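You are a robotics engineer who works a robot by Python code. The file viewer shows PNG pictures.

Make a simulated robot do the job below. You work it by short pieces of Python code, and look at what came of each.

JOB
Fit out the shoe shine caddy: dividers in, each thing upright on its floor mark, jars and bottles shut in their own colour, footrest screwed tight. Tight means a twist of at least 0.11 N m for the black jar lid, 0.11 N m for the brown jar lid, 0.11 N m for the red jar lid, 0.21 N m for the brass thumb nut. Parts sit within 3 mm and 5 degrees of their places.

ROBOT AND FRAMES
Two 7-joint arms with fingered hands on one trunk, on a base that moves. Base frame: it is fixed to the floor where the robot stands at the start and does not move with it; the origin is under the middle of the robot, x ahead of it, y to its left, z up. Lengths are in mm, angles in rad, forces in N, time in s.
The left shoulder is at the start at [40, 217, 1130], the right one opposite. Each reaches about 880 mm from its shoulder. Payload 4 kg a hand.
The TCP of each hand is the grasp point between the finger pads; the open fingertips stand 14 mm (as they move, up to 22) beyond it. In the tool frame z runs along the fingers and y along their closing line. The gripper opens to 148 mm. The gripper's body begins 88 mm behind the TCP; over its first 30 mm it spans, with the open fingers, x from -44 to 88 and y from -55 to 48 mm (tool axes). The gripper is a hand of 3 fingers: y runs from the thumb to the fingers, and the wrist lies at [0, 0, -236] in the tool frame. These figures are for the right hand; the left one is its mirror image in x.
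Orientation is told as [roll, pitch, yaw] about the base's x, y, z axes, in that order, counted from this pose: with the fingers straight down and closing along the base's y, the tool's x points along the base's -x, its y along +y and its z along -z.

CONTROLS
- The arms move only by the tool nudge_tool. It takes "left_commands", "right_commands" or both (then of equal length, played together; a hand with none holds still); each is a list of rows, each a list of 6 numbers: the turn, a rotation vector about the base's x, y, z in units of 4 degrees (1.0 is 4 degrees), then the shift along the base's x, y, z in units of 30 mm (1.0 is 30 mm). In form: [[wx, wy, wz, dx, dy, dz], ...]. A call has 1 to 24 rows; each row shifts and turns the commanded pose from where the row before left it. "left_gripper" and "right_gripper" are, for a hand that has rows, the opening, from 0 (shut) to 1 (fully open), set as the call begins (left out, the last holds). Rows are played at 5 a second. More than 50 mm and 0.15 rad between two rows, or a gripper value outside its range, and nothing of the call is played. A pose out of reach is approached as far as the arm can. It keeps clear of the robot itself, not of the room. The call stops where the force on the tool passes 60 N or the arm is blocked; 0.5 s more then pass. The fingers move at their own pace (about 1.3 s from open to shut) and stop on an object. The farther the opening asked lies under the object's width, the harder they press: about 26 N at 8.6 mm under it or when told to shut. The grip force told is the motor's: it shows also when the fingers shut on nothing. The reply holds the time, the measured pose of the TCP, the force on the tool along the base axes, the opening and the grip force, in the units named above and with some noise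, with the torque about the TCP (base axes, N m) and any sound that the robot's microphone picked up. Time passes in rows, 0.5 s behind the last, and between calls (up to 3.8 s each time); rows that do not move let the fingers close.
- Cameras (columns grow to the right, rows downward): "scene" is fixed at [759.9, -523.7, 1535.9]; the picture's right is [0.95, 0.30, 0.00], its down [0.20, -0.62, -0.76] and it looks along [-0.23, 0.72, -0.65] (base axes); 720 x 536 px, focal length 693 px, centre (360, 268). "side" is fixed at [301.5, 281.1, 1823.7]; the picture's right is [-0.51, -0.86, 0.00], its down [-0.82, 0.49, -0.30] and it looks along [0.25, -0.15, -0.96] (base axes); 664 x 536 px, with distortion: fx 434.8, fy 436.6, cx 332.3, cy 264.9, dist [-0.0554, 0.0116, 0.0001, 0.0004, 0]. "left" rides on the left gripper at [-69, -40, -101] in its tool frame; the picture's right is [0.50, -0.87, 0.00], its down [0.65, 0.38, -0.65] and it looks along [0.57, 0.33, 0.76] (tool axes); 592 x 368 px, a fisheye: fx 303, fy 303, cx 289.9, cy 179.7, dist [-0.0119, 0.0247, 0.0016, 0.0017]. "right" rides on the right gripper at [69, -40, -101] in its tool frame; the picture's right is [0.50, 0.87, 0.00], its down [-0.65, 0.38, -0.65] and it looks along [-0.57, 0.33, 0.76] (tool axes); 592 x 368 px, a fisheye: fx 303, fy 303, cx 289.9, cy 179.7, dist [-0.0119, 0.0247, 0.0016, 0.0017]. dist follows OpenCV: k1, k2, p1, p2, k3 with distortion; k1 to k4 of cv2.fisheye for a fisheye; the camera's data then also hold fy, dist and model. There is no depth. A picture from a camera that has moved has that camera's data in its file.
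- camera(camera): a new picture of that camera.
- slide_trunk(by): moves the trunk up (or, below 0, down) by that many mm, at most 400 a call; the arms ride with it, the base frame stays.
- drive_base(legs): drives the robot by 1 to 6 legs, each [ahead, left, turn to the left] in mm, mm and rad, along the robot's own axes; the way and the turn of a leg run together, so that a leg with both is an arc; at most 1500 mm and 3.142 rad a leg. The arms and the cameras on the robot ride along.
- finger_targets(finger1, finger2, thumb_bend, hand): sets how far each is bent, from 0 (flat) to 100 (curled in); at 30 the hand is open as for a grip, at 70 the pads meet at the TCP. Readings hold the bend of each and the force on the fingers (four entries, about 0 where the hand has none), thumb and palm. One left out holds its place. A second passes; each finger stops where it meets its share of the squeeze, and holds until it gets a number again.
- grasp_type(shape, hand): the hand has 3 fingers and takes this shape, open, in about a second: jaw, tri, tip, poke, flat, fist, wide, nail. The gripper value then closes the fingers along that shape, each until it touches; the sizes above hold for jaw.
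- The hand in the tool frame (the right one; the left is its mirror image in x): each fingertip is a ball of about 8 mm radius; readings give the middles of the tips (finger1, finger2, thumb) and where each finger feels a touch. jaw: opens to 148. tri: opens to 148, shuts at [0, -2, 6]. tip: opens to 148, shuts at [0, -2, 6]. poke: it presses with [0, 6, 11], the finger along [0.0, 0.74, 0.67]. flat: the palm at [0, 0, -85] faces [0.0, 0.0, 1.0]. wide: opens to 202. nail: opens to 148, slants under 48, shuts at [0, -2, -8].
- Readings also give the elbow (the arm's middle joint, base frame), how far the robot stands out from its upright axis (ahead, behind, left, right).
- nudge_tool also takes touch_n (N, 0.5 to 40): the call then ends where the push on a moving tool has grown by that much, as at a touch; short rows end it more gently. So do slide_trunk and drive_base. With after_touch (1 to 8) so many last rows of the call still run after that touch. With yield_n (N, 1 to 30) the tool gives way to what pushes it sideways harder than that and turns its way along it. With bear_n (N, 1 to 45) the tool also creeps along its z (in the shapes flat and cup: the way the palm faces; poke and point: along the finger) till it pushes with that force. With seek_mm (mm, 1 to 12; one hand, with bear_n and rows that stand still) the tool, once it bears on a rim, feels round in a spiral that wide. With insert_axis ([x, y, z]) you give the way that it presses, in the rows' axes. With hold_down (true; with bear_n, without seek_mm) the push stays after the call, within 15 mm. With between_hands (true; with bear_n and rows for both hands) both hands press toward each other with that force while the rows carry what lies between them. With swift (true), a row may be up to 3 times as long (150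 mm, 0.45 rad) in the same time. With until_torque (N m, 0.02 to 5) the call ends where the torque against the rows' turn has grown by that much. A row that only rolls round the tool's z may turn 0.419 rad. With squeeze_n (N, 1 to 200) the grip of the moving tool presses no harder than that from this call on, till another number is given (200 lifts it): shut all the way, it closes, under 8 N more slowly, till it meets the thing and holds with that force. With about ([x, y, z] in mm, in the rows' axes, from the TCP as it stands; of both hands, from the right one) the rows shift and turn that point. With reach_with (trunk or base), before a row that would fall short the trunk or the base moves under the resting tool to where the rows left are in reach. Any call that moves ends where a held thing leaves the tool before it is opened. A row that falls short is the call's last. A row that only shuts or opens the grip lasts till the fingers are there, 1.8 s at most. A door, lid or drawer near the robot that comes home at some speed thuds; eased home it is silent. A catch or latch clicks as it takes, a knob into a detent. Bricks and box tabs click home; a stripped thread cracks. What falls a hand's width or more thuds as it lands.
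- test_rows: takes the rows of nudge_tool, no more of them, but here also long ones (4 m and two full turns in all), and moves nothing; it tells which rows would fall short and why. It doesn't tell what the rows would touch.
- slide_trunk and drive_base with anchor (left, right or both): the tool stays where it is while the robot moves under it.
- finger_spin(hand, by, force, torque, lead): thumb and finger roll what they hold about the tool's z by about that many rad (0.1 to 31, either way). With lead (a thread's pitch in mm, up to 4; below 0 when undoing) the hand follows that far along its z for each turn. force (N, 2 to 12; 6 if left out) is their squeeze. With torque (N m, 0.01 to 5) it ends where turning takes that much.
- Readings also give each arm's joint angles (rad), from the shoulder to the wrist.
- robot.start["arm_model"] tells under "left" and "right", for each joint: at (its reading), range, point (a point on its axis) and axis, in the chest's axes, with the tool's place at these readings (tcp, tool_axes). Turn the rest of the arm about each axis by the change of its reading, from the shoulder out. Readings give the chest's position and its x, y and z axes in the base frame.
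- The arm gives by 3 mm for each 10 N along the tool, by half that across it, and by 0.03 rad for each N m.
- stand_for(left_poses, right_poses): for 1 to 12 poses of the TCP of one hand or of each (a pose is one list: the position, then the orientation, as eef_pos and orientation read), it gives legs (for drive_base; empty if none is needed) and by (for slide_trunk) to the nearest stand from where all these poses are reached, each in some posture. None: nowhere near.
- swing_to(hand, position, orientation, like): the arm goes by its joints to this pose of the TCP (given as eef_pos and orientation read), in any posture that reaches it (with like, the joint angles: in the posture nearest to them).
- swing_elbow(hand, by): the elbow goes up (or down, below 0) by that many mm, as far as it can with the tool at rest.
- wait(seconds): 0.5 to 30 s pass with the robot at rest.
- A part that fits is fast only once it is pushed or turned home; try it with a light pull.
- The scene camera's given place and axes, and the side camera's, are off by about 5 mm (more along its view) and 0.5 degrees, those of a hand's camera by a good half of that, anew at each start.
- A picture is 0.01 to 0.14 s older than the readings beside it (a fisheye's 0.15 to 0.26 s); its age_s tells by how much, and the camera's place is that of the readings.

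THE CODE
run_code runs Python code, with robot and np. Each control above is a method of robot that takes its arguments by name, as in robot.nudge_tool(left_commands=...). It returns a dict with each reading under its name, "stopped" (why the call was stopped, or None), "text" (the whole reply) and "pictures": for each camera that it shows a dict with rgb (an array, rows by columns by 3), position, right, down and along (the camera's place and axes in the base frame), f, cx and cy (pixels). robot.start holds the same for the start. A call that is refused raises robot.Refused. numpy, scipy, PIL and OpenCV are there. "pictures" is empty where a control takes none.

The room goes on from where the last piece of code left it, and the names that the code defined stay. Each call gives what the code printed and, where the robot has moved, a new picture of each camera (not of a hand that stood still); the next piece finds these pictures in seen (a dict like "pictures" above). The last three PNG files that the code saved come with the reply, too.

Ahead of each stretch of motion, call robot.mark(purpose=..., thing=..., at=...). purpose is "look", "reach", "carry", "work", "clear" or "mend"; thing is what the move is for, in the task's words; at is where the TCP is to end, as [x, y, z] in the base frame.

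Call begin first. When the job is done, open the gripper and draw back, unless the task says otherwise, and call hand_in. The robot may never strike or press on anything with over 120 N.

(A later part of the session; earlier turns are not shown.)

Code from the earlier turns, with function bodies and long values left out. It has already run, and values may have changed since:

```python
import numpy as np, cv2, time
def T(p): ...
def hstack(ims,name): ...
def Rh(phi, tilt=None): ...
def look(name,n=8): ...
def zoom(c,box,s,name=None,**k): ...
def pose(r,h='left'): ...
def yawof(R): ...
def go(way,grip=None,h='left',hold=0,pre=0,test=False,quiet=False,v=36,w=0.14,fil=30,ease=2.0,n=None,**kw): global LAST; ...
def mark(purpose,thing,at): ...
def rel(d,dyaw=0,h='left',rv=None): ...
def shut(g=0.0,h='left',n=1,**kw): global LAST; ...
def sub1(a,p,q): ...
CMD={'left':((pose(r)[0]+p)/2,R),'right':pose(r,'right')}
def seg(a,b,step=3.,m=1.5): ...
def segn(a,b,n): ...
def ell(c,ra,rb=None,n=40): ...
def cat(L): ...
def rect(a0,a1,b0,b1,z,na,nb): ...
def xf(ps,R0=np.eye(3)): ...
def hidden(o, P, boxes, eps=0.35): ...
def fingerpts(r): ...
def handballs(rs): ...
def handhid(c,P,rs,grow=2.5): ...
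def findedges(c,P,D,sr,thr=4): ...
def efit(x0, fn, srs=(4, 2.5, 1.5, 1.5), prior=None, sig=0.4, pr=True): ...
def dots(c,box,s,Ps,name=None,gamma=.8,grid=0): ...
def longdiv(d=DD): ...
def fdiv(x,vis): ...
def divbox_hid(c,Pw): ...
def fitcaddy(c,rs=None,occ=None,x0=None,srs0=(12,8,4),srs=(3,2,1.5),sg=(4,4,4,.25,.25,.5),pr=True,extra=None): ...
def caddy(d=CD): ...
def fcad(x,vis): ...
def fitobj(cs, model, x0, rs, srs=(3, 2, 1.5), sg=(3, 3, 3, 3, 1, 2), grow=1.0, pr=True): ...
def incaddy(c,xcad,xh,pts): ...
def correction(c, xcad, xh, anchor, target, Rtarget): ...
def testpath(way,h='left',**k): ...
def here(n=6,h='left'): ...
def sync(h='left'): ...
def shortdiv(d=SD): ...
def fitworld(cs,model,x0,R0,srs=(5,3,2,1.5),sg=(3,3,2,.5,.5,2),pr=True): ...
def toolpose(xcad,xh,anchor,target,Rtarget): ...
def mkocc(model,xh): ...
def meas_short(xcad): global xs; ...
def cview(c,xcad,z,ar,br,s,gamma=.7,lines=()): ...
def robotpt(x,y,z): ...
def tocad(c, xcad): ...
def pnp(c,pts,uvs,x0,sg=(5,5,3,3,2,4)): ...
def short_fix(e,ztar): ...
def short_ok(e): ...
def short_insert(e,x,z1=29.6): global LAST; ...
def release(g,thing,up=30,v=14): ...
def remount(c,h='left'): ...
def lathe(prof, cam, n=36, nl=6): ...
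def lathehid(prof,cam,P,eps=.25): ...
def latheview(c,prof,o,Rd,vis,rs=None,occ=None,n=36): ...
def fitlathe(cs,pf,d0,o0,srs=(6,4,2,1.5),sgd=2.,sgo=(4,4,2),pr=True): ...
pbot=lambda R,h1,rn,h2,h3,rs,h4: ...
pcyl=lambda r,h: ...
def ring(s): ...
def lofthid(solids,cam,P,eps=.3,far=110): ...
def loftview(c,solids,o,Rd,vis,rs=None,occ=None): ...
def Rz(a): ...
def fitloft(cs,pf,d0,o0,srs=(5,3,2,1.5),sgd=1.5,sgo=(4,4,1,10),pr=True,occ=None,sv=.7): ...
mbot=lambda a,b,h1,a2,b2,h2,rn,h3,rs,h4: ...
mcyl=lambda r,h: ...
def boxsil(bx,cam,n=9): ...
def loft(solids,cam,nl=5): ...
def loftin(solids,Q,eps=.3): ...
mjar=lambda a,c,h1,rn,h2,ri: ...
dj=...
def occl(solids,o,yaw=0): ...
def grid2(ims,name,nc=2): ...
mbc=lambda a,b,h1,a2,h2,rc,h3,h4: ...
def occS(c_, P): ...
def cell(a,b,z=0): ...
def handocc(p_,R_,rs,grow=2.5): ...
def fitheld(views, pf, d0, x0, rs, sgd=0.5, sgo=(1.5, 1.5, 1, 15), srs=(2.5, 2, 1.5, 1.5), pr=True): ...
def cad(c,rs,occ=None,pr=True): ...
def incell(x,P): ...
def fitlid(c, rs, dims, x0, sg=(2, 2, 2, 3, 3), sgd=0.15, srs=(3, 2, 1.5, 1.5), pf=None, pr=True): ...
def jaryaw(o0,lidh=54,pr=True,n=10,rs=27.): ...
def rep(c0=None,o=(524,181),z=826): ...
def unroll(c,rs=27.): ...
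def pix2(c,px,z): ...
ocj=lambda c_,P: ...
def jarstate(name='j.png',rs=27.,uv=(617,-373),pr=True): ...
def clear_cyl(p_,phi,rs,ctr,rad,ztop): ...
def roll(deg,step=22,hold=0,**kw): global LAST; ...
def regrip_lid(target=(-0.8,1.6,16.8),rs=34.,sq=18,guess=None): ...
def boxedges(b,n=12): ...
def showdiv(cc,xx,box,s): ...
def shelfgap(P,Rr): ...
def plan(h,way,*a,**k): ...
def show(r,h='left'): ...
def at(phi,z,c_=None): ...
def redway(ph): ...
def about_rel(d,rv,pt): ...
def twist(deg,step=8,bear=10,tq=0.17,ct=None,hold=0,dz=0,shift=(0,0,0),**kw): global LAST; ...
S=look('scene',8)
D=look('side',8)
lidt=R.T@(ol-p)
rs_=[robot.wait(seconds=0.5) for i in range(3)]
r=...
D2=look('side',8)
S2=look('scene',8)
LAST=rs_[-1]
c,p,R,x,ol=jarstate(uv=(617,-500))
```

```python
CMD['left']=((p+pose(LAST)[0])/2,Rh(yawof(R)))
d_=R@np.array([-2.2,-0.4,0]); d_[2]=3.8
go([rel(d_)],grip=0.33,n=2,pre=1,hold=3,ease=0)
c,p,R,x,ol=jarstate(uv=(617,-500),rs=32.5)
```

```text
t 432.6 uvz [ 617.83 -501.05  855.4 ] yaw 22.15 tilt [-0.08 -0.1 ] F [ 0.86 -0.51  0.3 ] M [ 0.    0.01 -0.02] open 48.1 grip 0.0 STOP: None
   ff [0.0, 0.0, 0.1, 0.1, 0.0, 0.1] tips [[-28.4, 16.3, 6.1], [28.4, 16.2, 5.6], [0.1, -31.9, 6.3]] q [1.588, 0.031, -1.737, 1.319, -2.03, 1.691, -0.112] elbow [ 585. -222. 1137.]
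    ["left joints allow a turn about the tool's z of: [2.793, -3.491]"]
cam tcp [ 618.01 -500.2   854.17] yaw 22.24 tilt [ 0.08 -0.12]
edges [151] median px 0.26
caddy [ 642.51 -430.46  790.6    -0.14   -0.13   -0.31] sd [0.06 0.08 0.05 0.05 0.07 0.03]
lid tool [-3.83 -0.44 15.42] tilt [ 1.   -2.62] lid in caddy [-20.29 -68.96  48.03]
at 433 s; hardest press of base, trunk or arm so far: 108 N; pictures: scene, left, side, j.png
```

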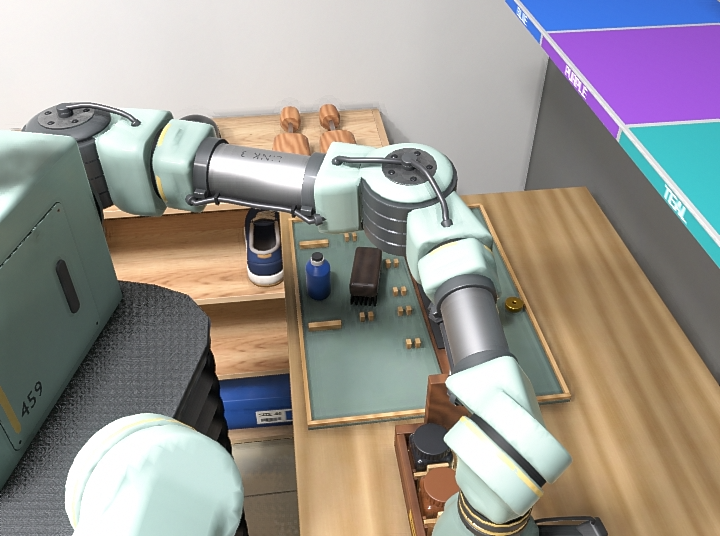

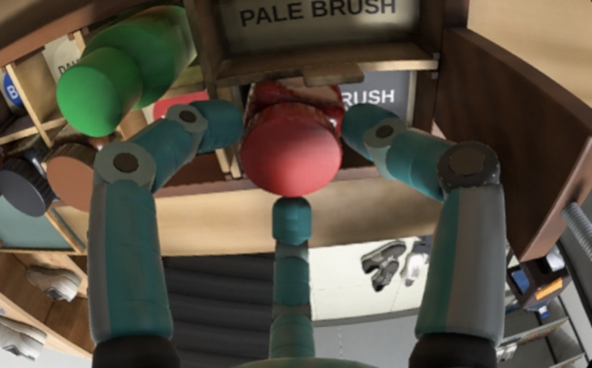

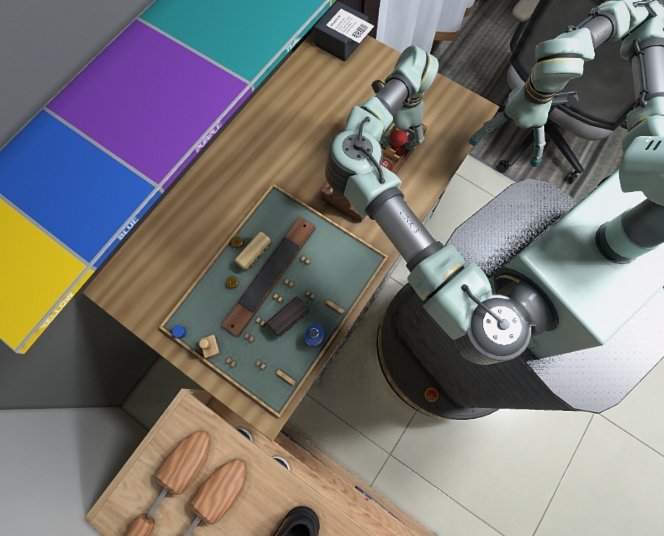

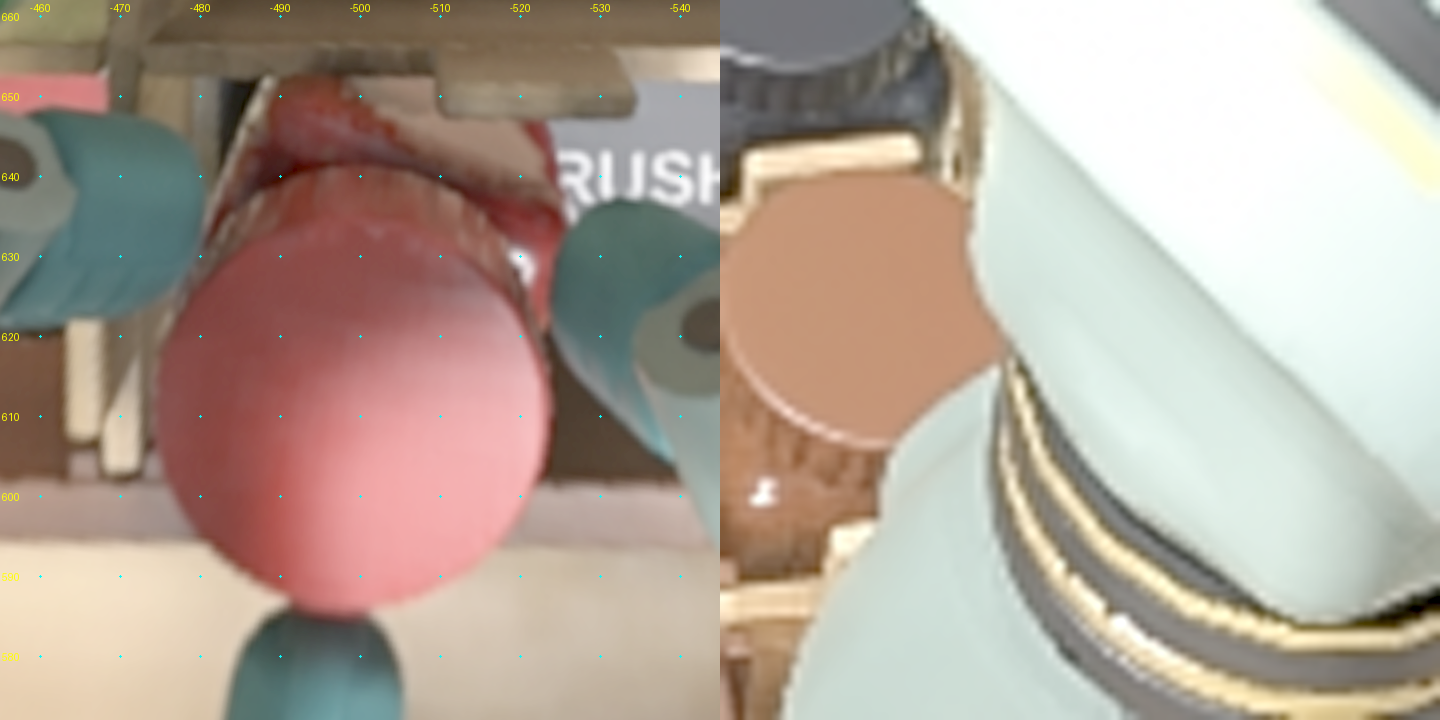

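```python
c,p,R=here(12)
for sg in [(2,2,2,.05,.05),(2,2,2,2,2)]:
    xl,Pl=fitlid(c,32.5,[21.9,11.5],R@np.array([-2,0,17.]),sg=sg,sgd=0.05,pr=False); ol=p+xl[:3]
    x,Pc=cad(c,32.5,occl(mcyl(31,58),ol-[0,0,45]),pr=False)
    print('lid tool',R.T@xl[:3],'tilt',xl[3:5],'lid in caddy',incell(x,ol),'tcp in caddy',incell(x,p))
    if sg[3]<1: P1=Pl
dots(c,(220,70,370,220),7,[P1,Pl],'j.png',gamma=.55)
```

```text
cam tcp [ 618.01 -500.2   854.17] yaw 22.24 tilt [ 0.08 -0.12]
lid tool [-1.9  -0.43 18.3 ] tilt [-0. -0.] lid in caddy [-22.09 -69.68  45.16] tcp in caddy [-23.99 -70.02  63.46]
lid tool [-2.22 -0.57 17.83] tilt [-1.67 -1.07] lid in caddy [-21.74 -69.69  45.63] tcp in caddy [-23.99 -70.02  63.46]
at 433 s; hardest press of base, trunk or arm so far: 108 N; pictures: j.png
```

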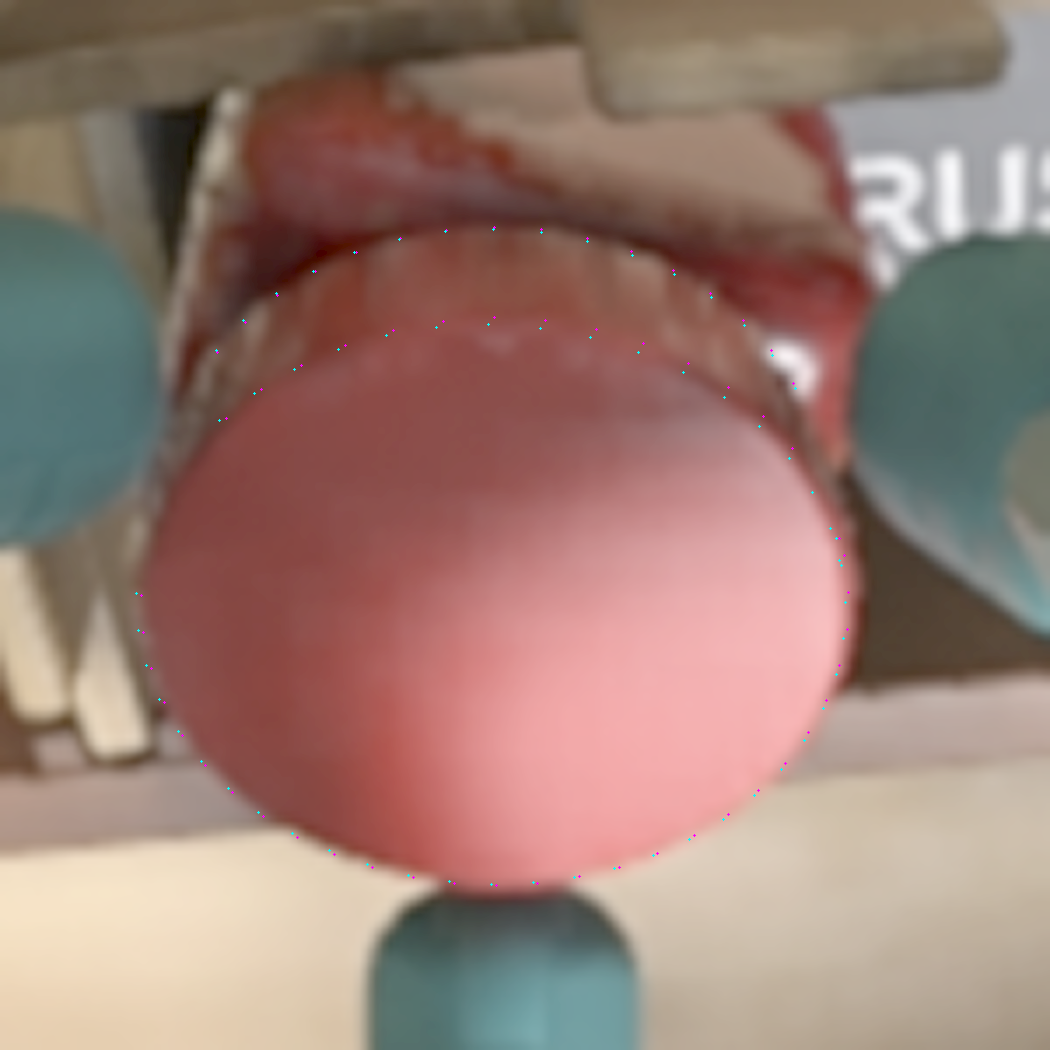

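```python
CMD['left']=(p*.5+pose(LAST)[0]*.5,Rh(yawof(R)))
d_=R@np.array([-0.8,-1.0,0]); d_[2]=-0.7
go([rel(d_)],n=1,hold=1,quiet=True)
shut(0,n=5,squeeze_n=19)
go([rel([0,0,6])],n=2,hold=2,ease=0)
c,p,R,x,ol=jarstate(uv=(617,-500))
```

```text
t 435.0 uvz [ 619.69 -501.81  854.2 ] yaw 22.15 tilt [-0.08 -0.1 ] F [-0.81  0.16 -0.4 ] M [ 0.01  0.03 -0.02] open 40.1 grip 19.3 STOP: None
   ff [16.7, 17.7, 0.1, 0.0, 16.7, 0.0] tips [[-23.0, 12.7, 5.1], [24.1, 13.4, 5.8], [-0.4, -26.2, 4.8]] q [1.587, 0.03, -1.738, 1.312, -2.03, 1.689, -0.115] elbow [ 585. -222. 1137.]
    ["left joints allow a turn about the tool's z of: [2.793, -3.491]", 'left_touch: [[-19.5, 10.8, 6.0], [20.3, 12.0, 5.8], [1.7, -21.8, 5.9]]']
t 436.1 uvz [ 619.95 -501.71  861.5 ] yaw 22.15 tilt [-0.08 -0.1 ] F [-0.34 -0.73 -1.4 ] M [-0.03 -0.01  0.02] open 40.1 grip 18.8 STOP: None
   ff [16.7, 17.7, 0.0, 0.0, 16.5, 0.0] tips [[-23.0, 12.7, 5.1], [24.1, 13.4, 5.8], [-0.4, -26.2, 4.8]] q [1.597, 0.028, -1.735, 1.312, -2.023, 1.698, -0.12] elbow [ 588. -223. 1139.]
    ["left joints allow a turn about the tool's z of: [2.793, -3.491]", 'left_touch: [[-19.0, 11.3, 6.0], [20.7, 12.6, 6.1], [0.9, -22.5, 5.7]]']
cam tcp [ 618.31 -502.07  860.56] yaw 22.16 tilt [ 0.01 -0.13]
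edges [174] median px 0.22
caddy [ 641.89 -431.58  792.61   -0.12   -0.14   -0.37] sd [0.05 0.07 0.05 0.04 0.06 0.03]
lid tool [-1.13  0.25 16.62] tilt [-1.59 -0.91] lid in caddy [-22.05 -70.12  51.23]
at 436 s; hardest press of base, trunk or arm so far: 108 N; pictures: scene, left, side, j.png
```

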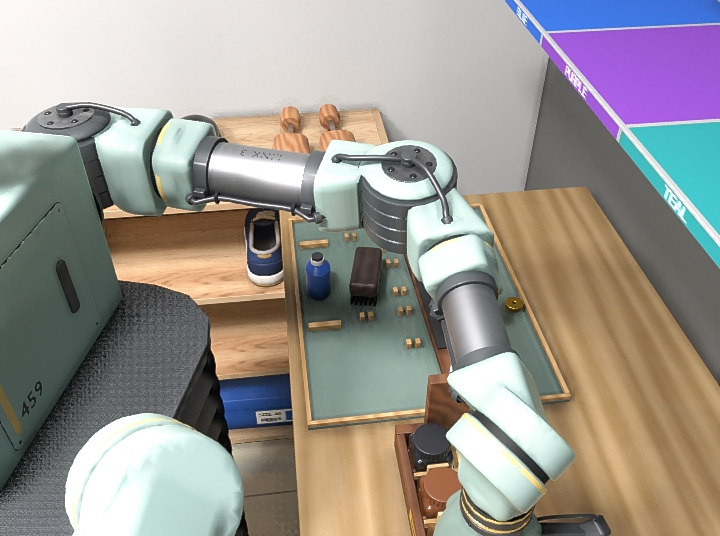

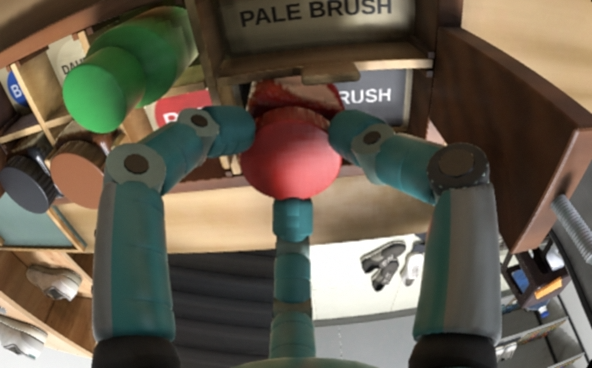

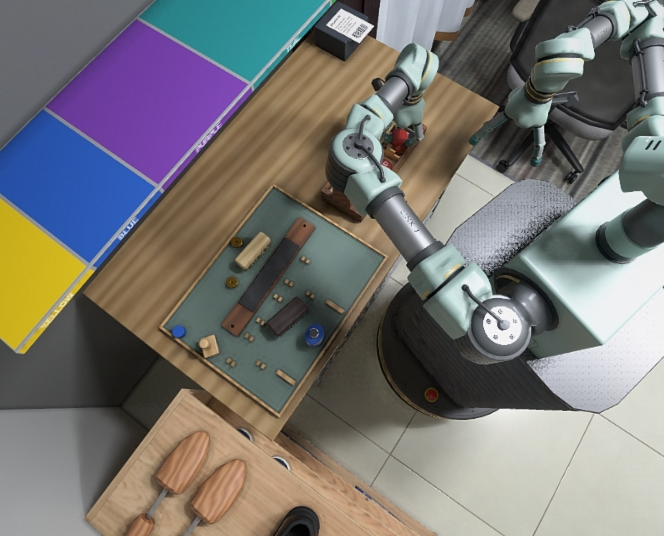

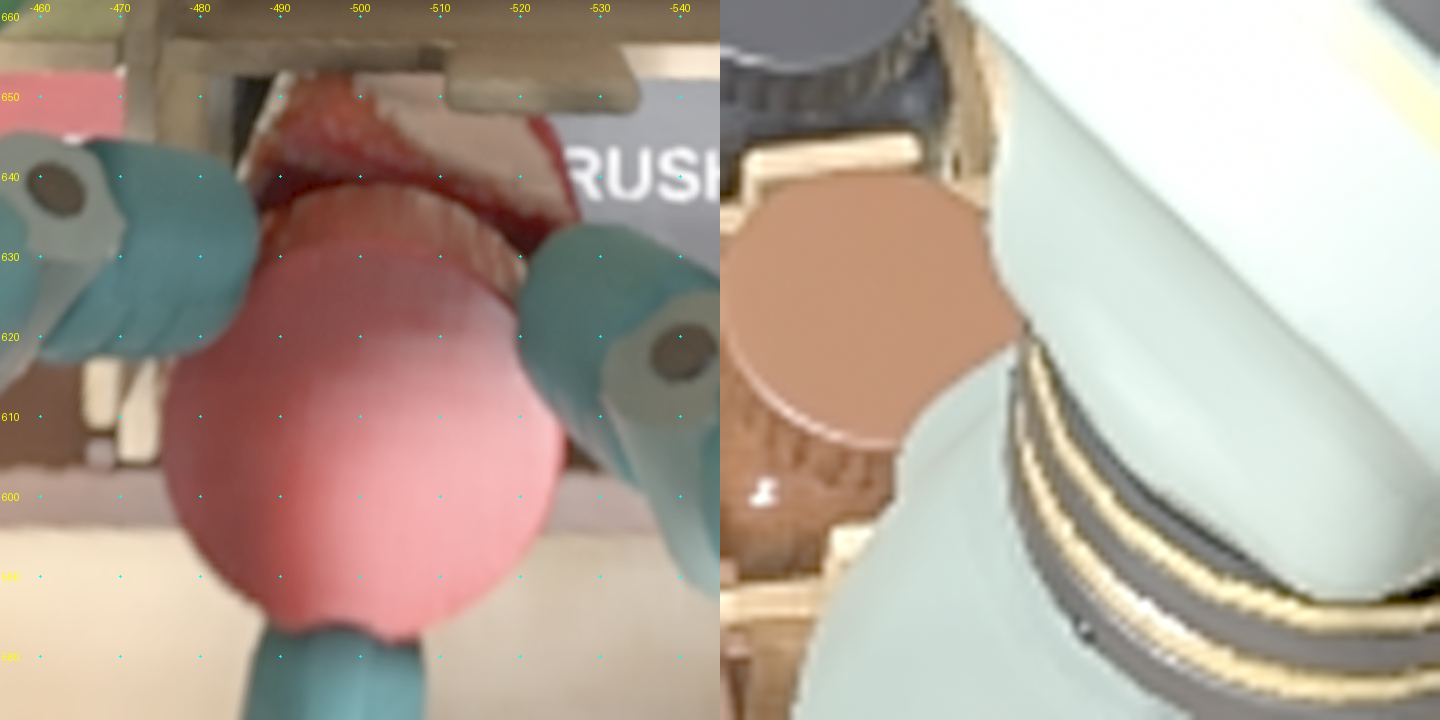

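```python
lidt=np.array([-0.8,0.6,16.6])
mark('work','red jar lid',p)
twist(144,step=6,bear=0,tq=0.16,dz=-0.6,shift=(-0.6,0,0))
c,p,R,x,ol=jarstate(uv=(617,-500))
```

```text
t 441.3 uvz [ 617.87 -500.74  860.  ] yaw -121.60 tilt [-0.48  0.09] F [-5.34  0.61 -2.  ] M [0.09 0.12 0.11] open 39.9 grip 19.0 STOP: None
   ff [17.3, 17.2, 0.0, 0.1, 19.2, 0.1] tips [[-22.9, 14.0, 6.3], [25.0, 13.3, 4.9], [-0.4, -26.2, 4.8]] q [1.71, -0.003, -1.927, 1.307, -1.766, 1.506, -2.583] elbow [ 583. -232. 1174.]
    ["left joints allow a turn about the tool's z of: [0.349, -5.934]", 'left_touch: [[-19.1, 12.0, 6.7], [21.2, 10.7, 4.6], [-0.3, -22.2, 5.5]]']
cam tcp [ 617.43 -498.69  860.08] yaw -121.70 tilt [-0.56 -0.04]
edges [209] median px 0.44
caddy [ 641.34 -428.99  791.45   -0.16   -0.02   -0.85] sd [0.11 0.06 0.08 0.04 0.06 0.05]
lid tool [-0.83 -0.53 16.79] tilt [0.61 1.67] lid in caddy [-23.9  -70.65  51.65]
at 441 s; hardest press of base, trunk or arm so far: 108 N; pictures: scene, left, side, j.png
```

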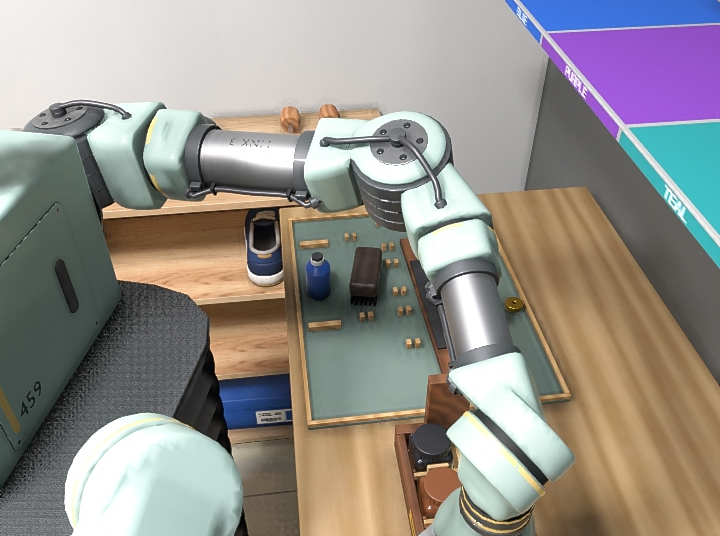

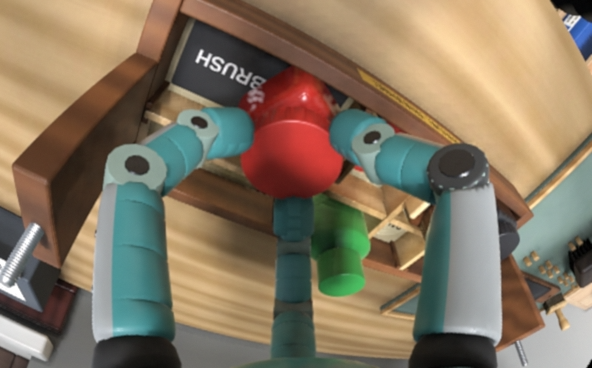

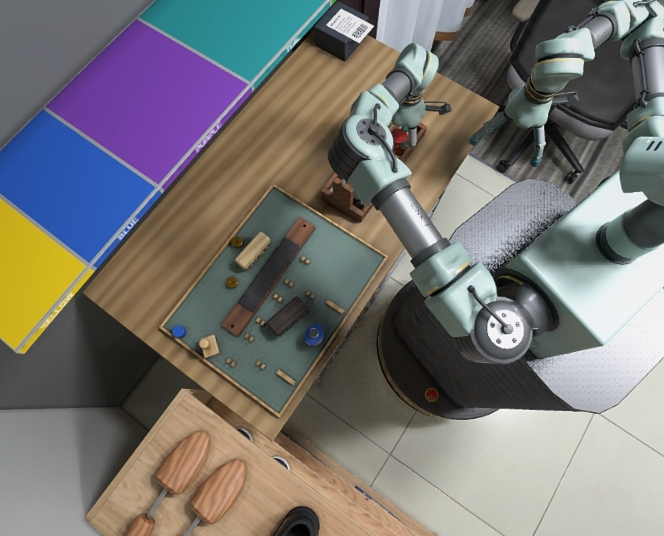

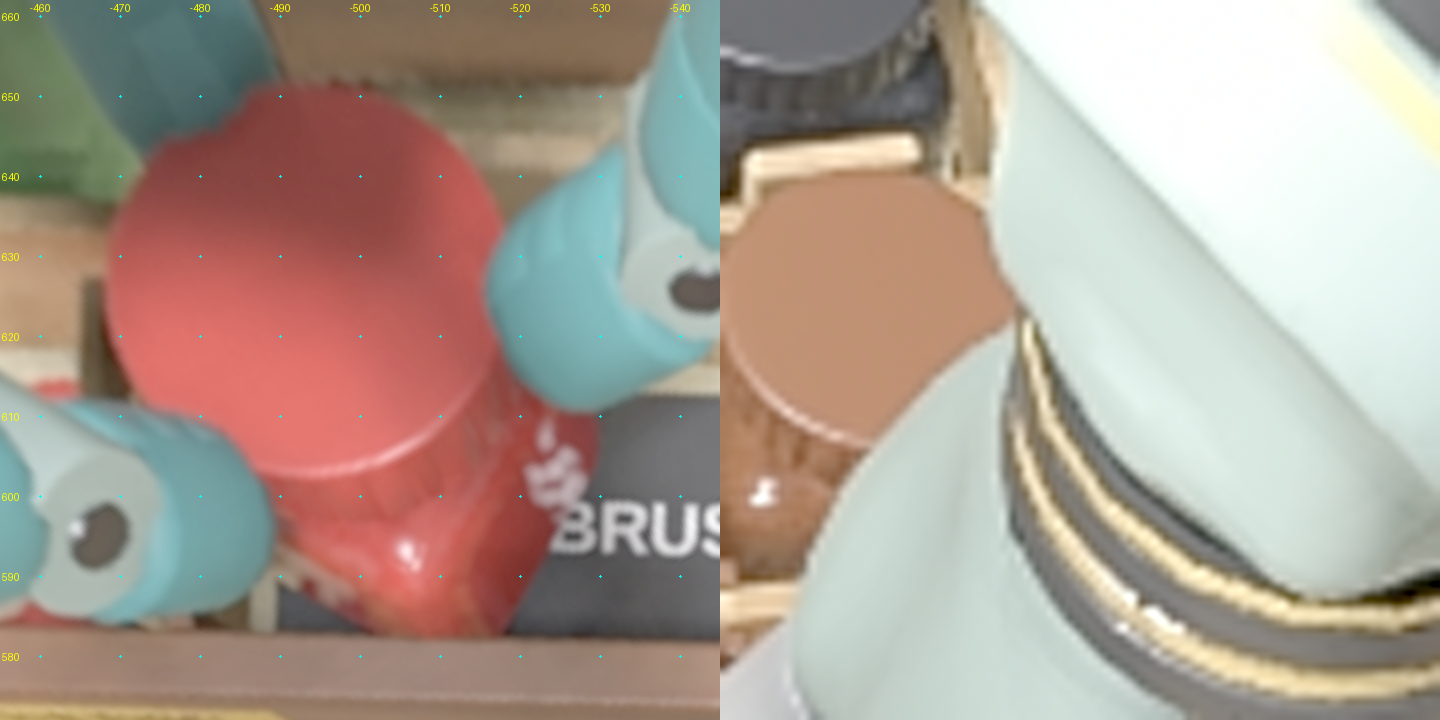

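```python
twist(12,step=1.5,bear=0,tq=0.09,dz=0,shift=(-0.8,0,0),hold=1)
r=robot.wait(seconds=0.5); LAST=r; show(r)
```

```text
t 444.4 uvz [ 617.64 -500.52  860.  ] yaw -133.46 tilt [-0.18  0.48] F [-2.18  1.01 -0.4 ] M [-0.    0.09  0.18] open 40.1 grip 19.3 STOP: None
   ff [19.7, 17.0, 0.1, 0.1, 17.7, 0.0] tips [[-23.9, 12.7, 5.9], [23.6, 13.5, 4.7], [-0.4, -26.2, 4.8]] q [1.719, -0.009, -1.941, 1.311, -1.756, 1.499, -2.782] elbow [ 580. -233. 1179.]
    ["left joints allow a turn about the tool's z of: [0.175, -6.283]", 'left_touch: [[-20.0, 10.4, 6.2], [19.4, 11.8, 4.4], [-0.8, -23.1, 5.3]]']
t 444.9 uvz [ 617.6  -500.61  860.  ] yaw -133.46 tilt [-0.13  0.44] F [-3.21  1.17 -1.  ] M [0.01 0.09 0.2 ] open 40.1 grip 18.8 STOP: None
   ff [19.5, 16.8, 0.1, 0.0, 17.8, 0.1] tips [[-23.9, 12.7, 5.9], [23.6, 13.5, 4.7], [-0.4, -26.2, 4.8]] q [1.719, -0.009, -1.941, 1.311, -1.756, 1.499, -2.782] elbow [ 580. -233. 1179.]
    ['left_touch: [[-20.3, 11.2, 5.5], [19.3, 11.9, 5.4], [-0.9, -22.4, 5.3]]']
at 445 s; hardest press of base, trunk or arm so far: 108 N; pictures: scene, left, side
```

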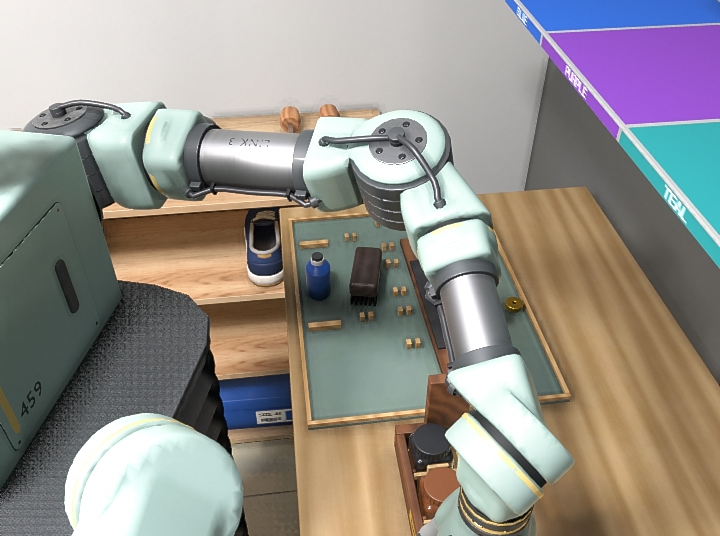

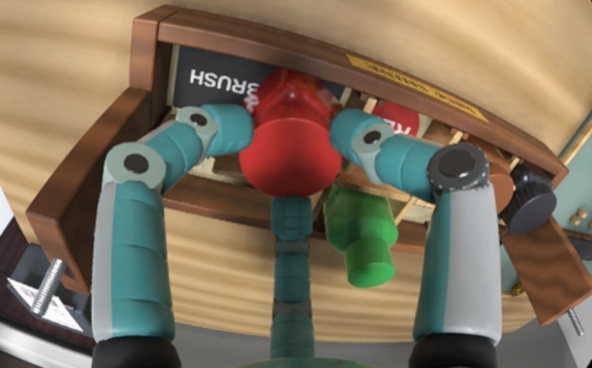

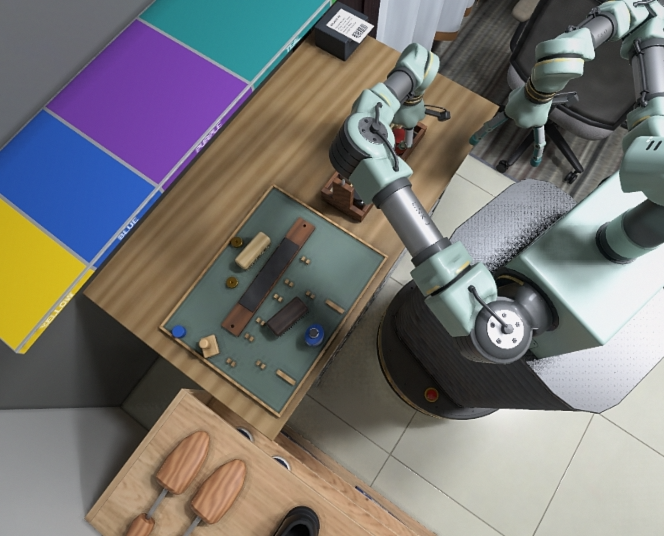

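```python
mark('carry','red jar',cell(-24.5,-4.3,62))
twist(-4,step=2,bear=0,tq=0)
twist(-24,step=6,bear=0,tq=0.1,hold=2)
c,p,R,x,ol=jarstate(uv=(617,-500))
D=look('side',8)
o,d,Ps=fitloft([(c,27.)],mjar,dj,[ol[0],ol[1],ol[2]-45,-5],sgd=0.1,sgo=(1,1,1,8),occ=occl(mcyl(21.9,11.5),ol))
dots(c,(200,40,390,230),5,[Ps[0]],'k.png',gamma=.6)
```

```text
t 445.7 uvz [ 617.68 -500.43  860.3 ] yaw -129.68 tilt [-0.15  0.27] F [-4.02  1.55 -1.4 ] M [0.05 0.1  0.11] open 39.9 grip 18.7 STOP: None
   ff [19.0, 16.5, 0.0, 0.0, 18.4, 0.0] tips [[-25.1, 11.7, 6.7], [22.7, 15.2, 5.3], [-0.4, -26.2, 4.8]] q [1.707, -0.002, -1.918, 1.312, -1.785, 1.518, -2.721] elbow [ 585. -229. 1172.]
    ["left joints allow a turn about the tool's z of: [0.175, -6.109]", 'left_touch: [[-21.8, 10.2, 5.9], [18.5, 12.9, 4.6], [0.1, -21.9, 6.2]]']
t 446.9 uvz [ 619.31 -499.54  860.8 ] yaw -105.79 tilt [-0.3  0.2] F [ 0.01 -0.22 -1.6 ] M [ 0.04  0.03 -0.04] open 39.5 grip 18.8 STOP: None
   ff [18.4, 19.7, 0.1, 0.0, 16.1, 0.1] tips [[-24.8, 13.5, 5.8], [22.7, 15.2, 5.3], [-0.4, -26.2, 4.8]] q [1.696, 0.003, -1.901, 1.311, -1.806, 1.534, -2.311] elbow [ 580. -231. 1173.]
    ["left joints allow a turn about the tool's z of: [0.698, -5.76]", 'left_touch: [[-20.4, 11.0, 5.8], [18.9, 12.4, 4.8], [0.2, -20.5, 6.1]]']
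cam tcp [ 618.57 -500.71  861.93] yaw -105.92 tilt [-0.28  0.12]
edges [200] median px 0.31
caddy [ 639.79 -430.64  792.61   -0.13    0.03    0.52] sd [0.1  0.06 0.09 0.04 0.06 0.05]
lid tool [-1.91 -0.07 17.54] tilt [-0.48 -0.39] lid in caddy [-22.58 -71.76  51.61]
edges [17] median px 0.10
at [ 618.17 -502.16  799.52   -8.29] dims [23.16  7.38 42.3  18.86 51.11 15.84] sd [0.6  0.61 0.97 0.43 0.1  0.1  0.1  0.1  0.1  0.1 ]
at 447 s; hardest press of base, trunk or arm so far: 108 N; pictures: scene, left, side, j.png, k.png
```

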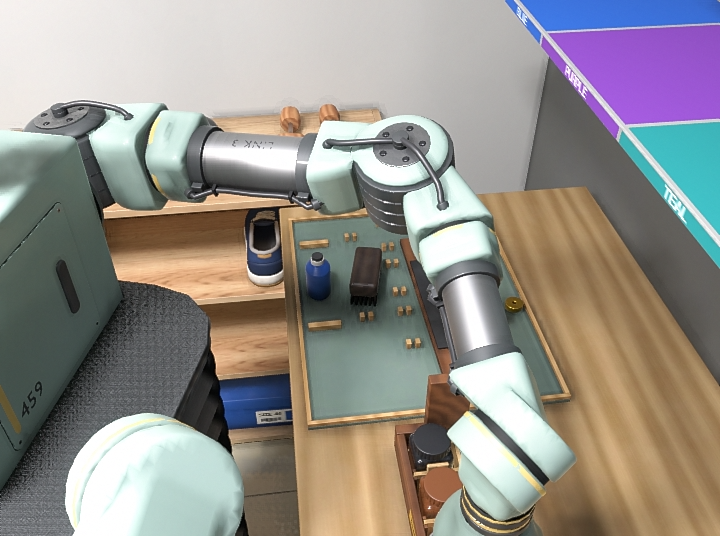

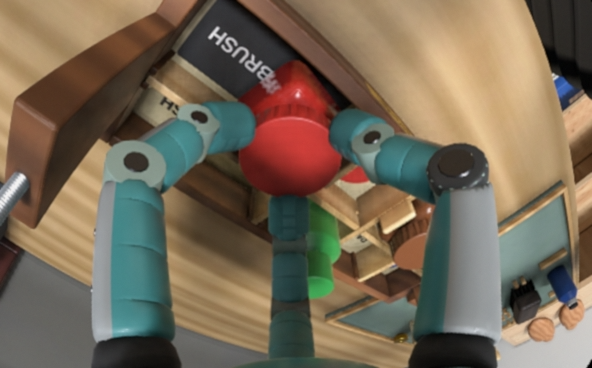

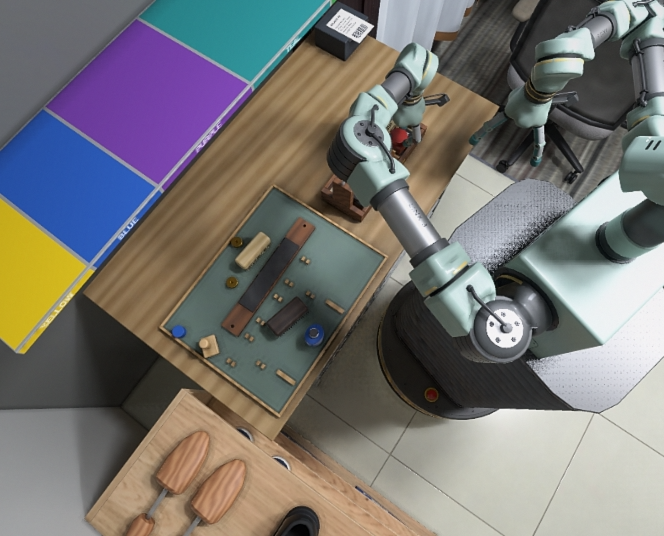

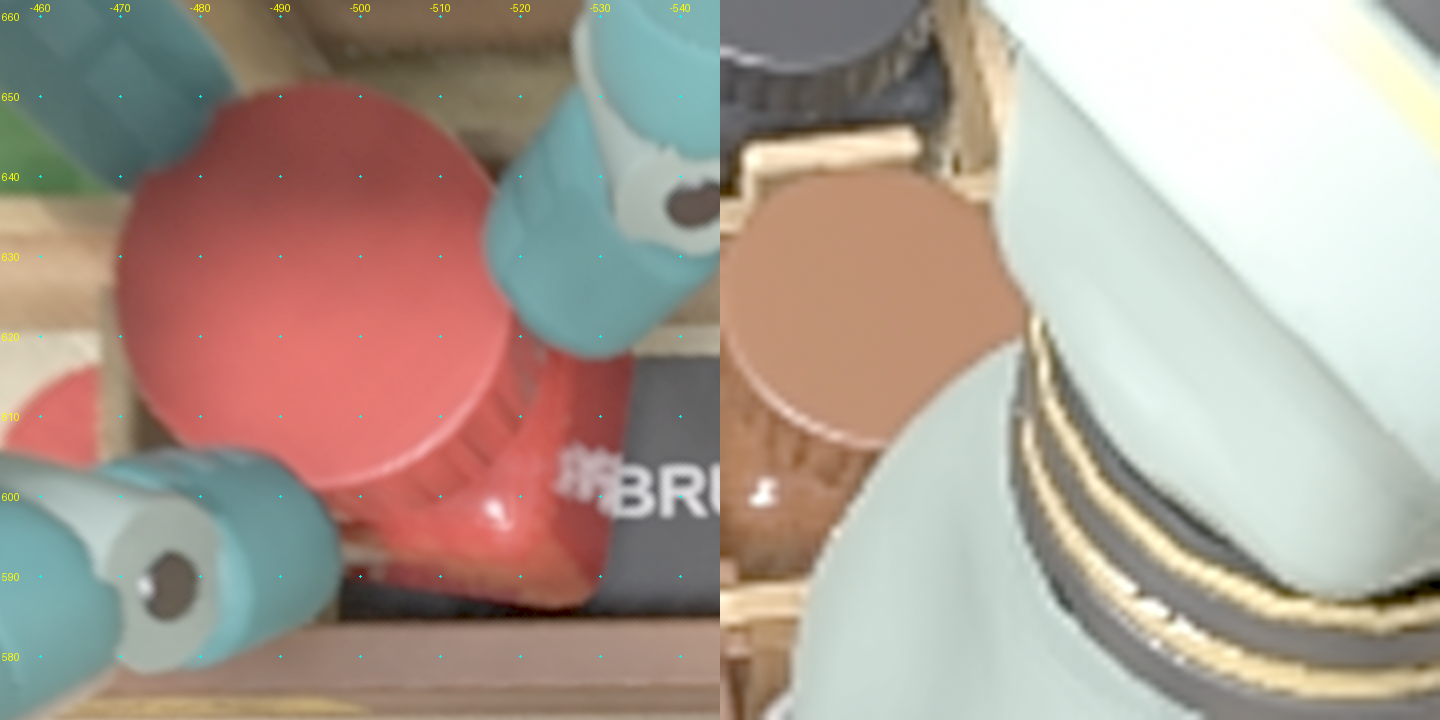

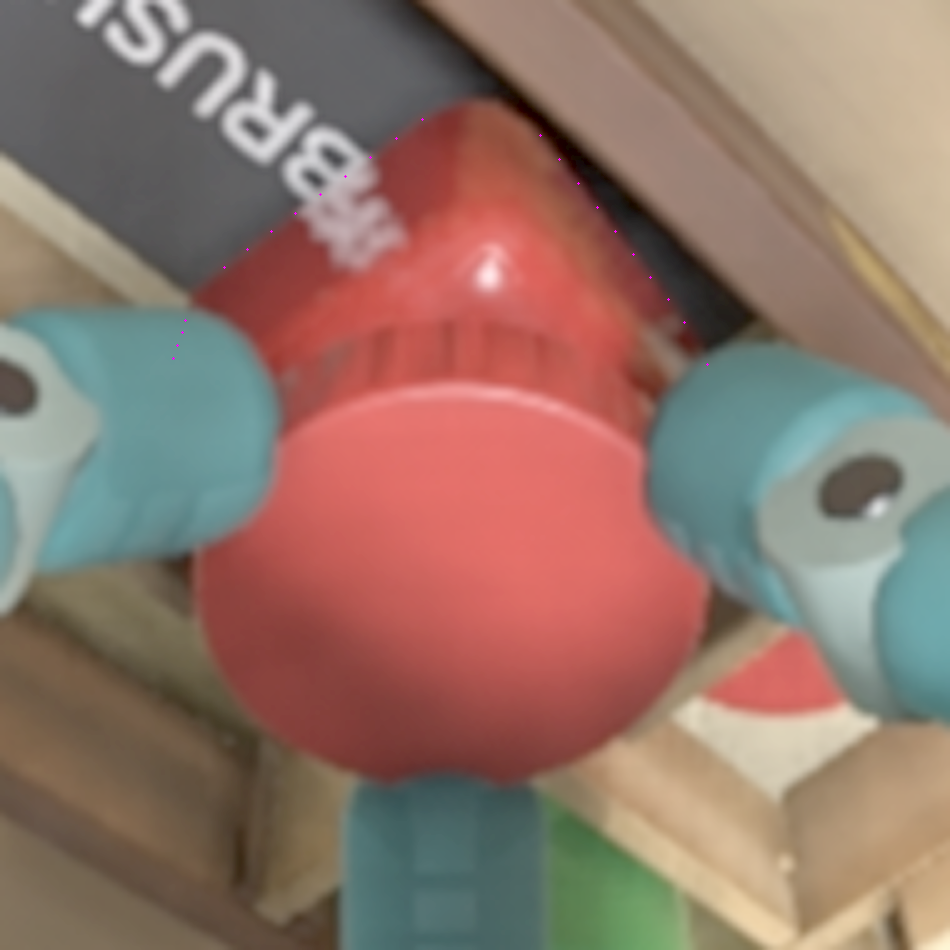

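```python
CMD['left']=((p+pose(LAST)[0])/2,R); p0=CMD['left'][0]
lidt=np.array([-1.4,0.2,17.0])
Rr_=Rh(-98); ph=cell(-24.5,-4.3,0)-Rr_@lidt; ph[2]=904
go([([p0[0]-1,p0[1],p0[2]+12],Rr_),([p0[0]-1,p0[1],910],None),([ph[0],ph[1],910],None),(ph,None)],v=20,fil=7,ease=1.5,hold=4)
c,p,R,x,ol=jarstate(uv=(617,-434))
o,d,Ps=fitloft([(c,27.)],mjar,dj,[ol[0],ol[1],ol[2]-45,0],sgd=0.1,sgo=(1,1,1,8),occ=occl(mcyl(21.9,11.5),ol))
print(incell(x,o))
```

```text
t 449.4 uvz [ 615.64 -432.39  904.  ] yaw -97.82 tilt [0.1  0.28] F [ 0.67  0.02 -1.8 ] M [ 0.01 -0.   -0.03] open 39.5 grip 19.3 STOP: None
   ff [18.0, 18.6, 0.1, 0.0, 15.9, 0.1] tips [[-24.0, 13.5, 6.2], [24.0, 15.5, 5.5], [-0.4, -26.2, 4.8]] q [1.799, 0.201, -1.883, 1.592, -1.81, 1.559, -2.107] elbow [ 598. -158. 1209.]
    ["left joints allow a turn about the tool's z of: [0.873, -5.585]", 'left_touch: [[-20.1, 11.6, 6.1], [18.9, 11.7, 5.6], [0.0, -21.9, 6.4]]']
cam tcp [ 615.48 -429.74  904.36] yaw -97.80 tilt [0.1  0.33]
edges [187] median px 0.23
caddy [ 640.72 -428.9   792.32    0.06    0.09   -0.35] sd [0.1  0.08 0.16 0.06 0.09 0.04]
lid tool [-1.61  0.23 17.24] tilt [ 0.22 -1.04] lid in caddy [-25.32  -2.41  94.75]
edges [20] median px 0.13
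at [ 616.11 -430.76  842.29    3.94] dims [23.16  7.39 42.3  18.86 51.11 15.84] sd [0.6  0.61 0.92 0.44 0.1  0.1  0.1  0.1  0.1  0.1 ]
[-24.67  -1.95  49.94]
at 449 s; hardest press of base, trunk or arm so far: 108 N; pictures: scene, left, side, j.png
```

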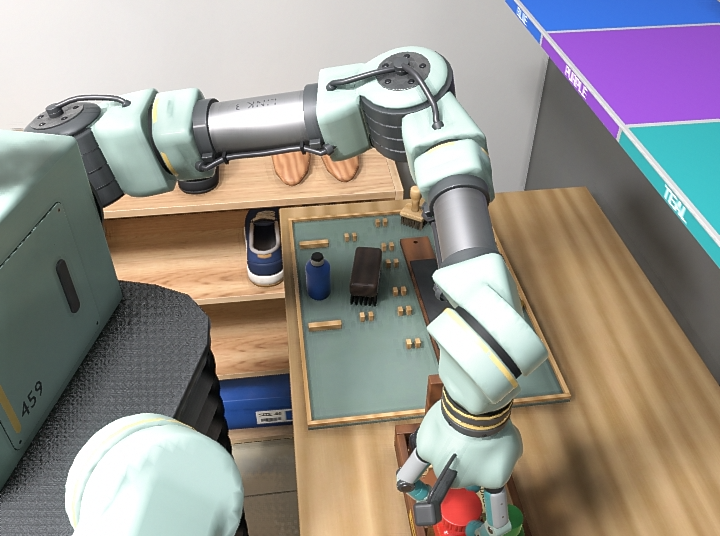

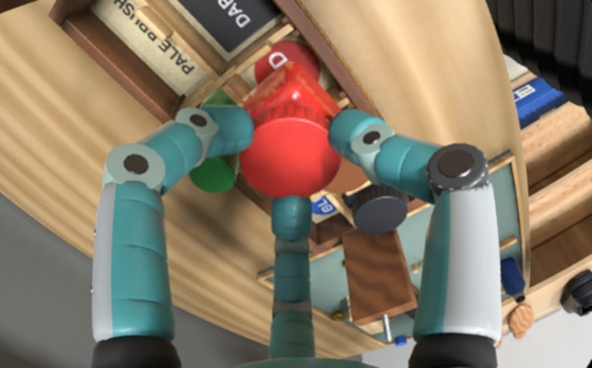

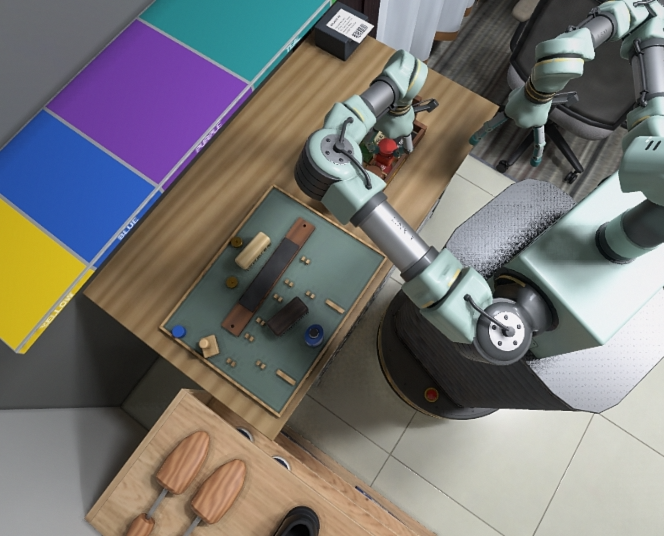

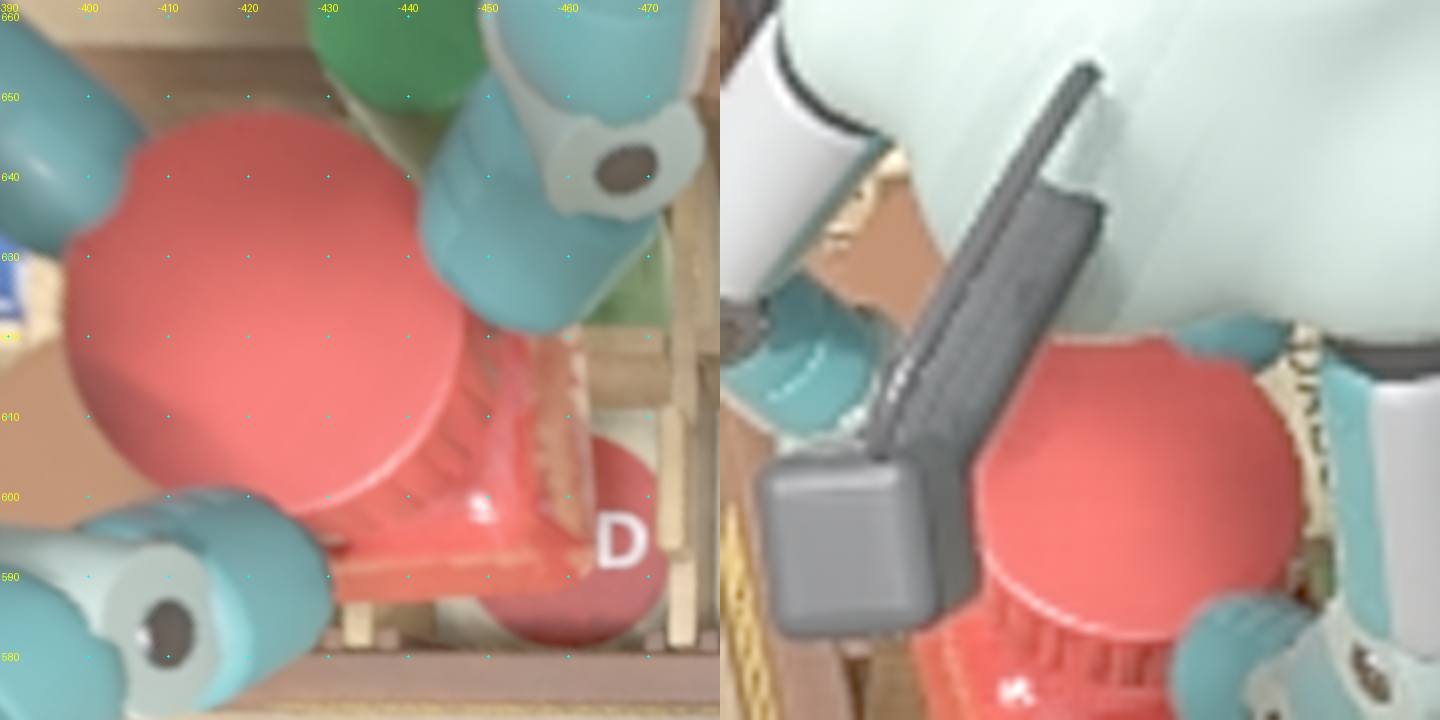

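```python
Rr_=Rh(-101.3); pt=cell(-24.5,-4.3,0)-Rr_@lidt; pt[2]=792.2+45+17.2+4; pt[1]-=0.4
go([([pt[0],pt[1],899],Rr_),(pt,None)],v=7,fil=1,ease=1,touch_n=3,hold=2)
c,p,R,x,ol=jarstate(uv=(617,-434))
S=look('scene',8)
o,d,Ps=fitloft([(c,27.)],mjar,dj,[ol[0],ol[1],ol[2]-45,0],sgd=0.1,sgo=(1,1,1,8),occ=occl(mcyl(21.9,11.5),ol))
print(incell(x,o))
dots(c,(200,40,390,230),5,[Ps[0]],'k.png',gamma=.6)
```

```text
t 452.1 uvz [ 617.85 -432.87  858.8 ] yaw -100.75 tilt [ 0.06 -0.01] F [ 0.02 -0.67 -2.3 ] M [ 0.03 -0.03 -0.03] open 39.5 grip 18.9 STOP: None
   ff [17.6, 19.3, 0.0, 0.0, 15.8, 0.0] tips [[-23.3, 14.5, 6.2], [24.3, 14.0, 4.4], [-0.4, -26.2, 4.8]] q [1.721, 0.192, -1.916, 1.578, -1.854, 1.489, -2.122] elbow [ 600. -162. 1180.]
    ["left joints allow a turn about the tool's z of: [0.873, -5.585]", 'left_touch: [[-19.4, 12.5, 5.9], [19.7, 11.7, 5.9], [-0.6, -21.1, 5.1]]']
cam tcp [ 616.84 -431.12  858.1 ] yaw -100.75 tilt [-0.02 -0.09]
edges [167] median px 0.21
caddy [ 641.32 -429.3   791.23   -0.03   -0.11   -0.31] sd [0.11 0.09 0.17 0.05 0.11 0.04]
lid tool [-1.38  0.01 17.11] tilt [-0.05 -0.67] lid in caddy [-24.61  -3.36  49.81]
edges [15] median px 0.51
at [ 616.16 -432.41  796.12    9.8 ] dims [23.19  7.38 42.3  18.86 51.11 15.84] sd [0.62 0.62 0.97 0.92 0.1  0.1  0.1  0.1  0.1  0.1 ]
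[-25.13  -3.25   4.94]
at 452 s; hardest press of base, trunk or arm so far: 108 N; pictures: scene, left, side, j.png, k.png
```

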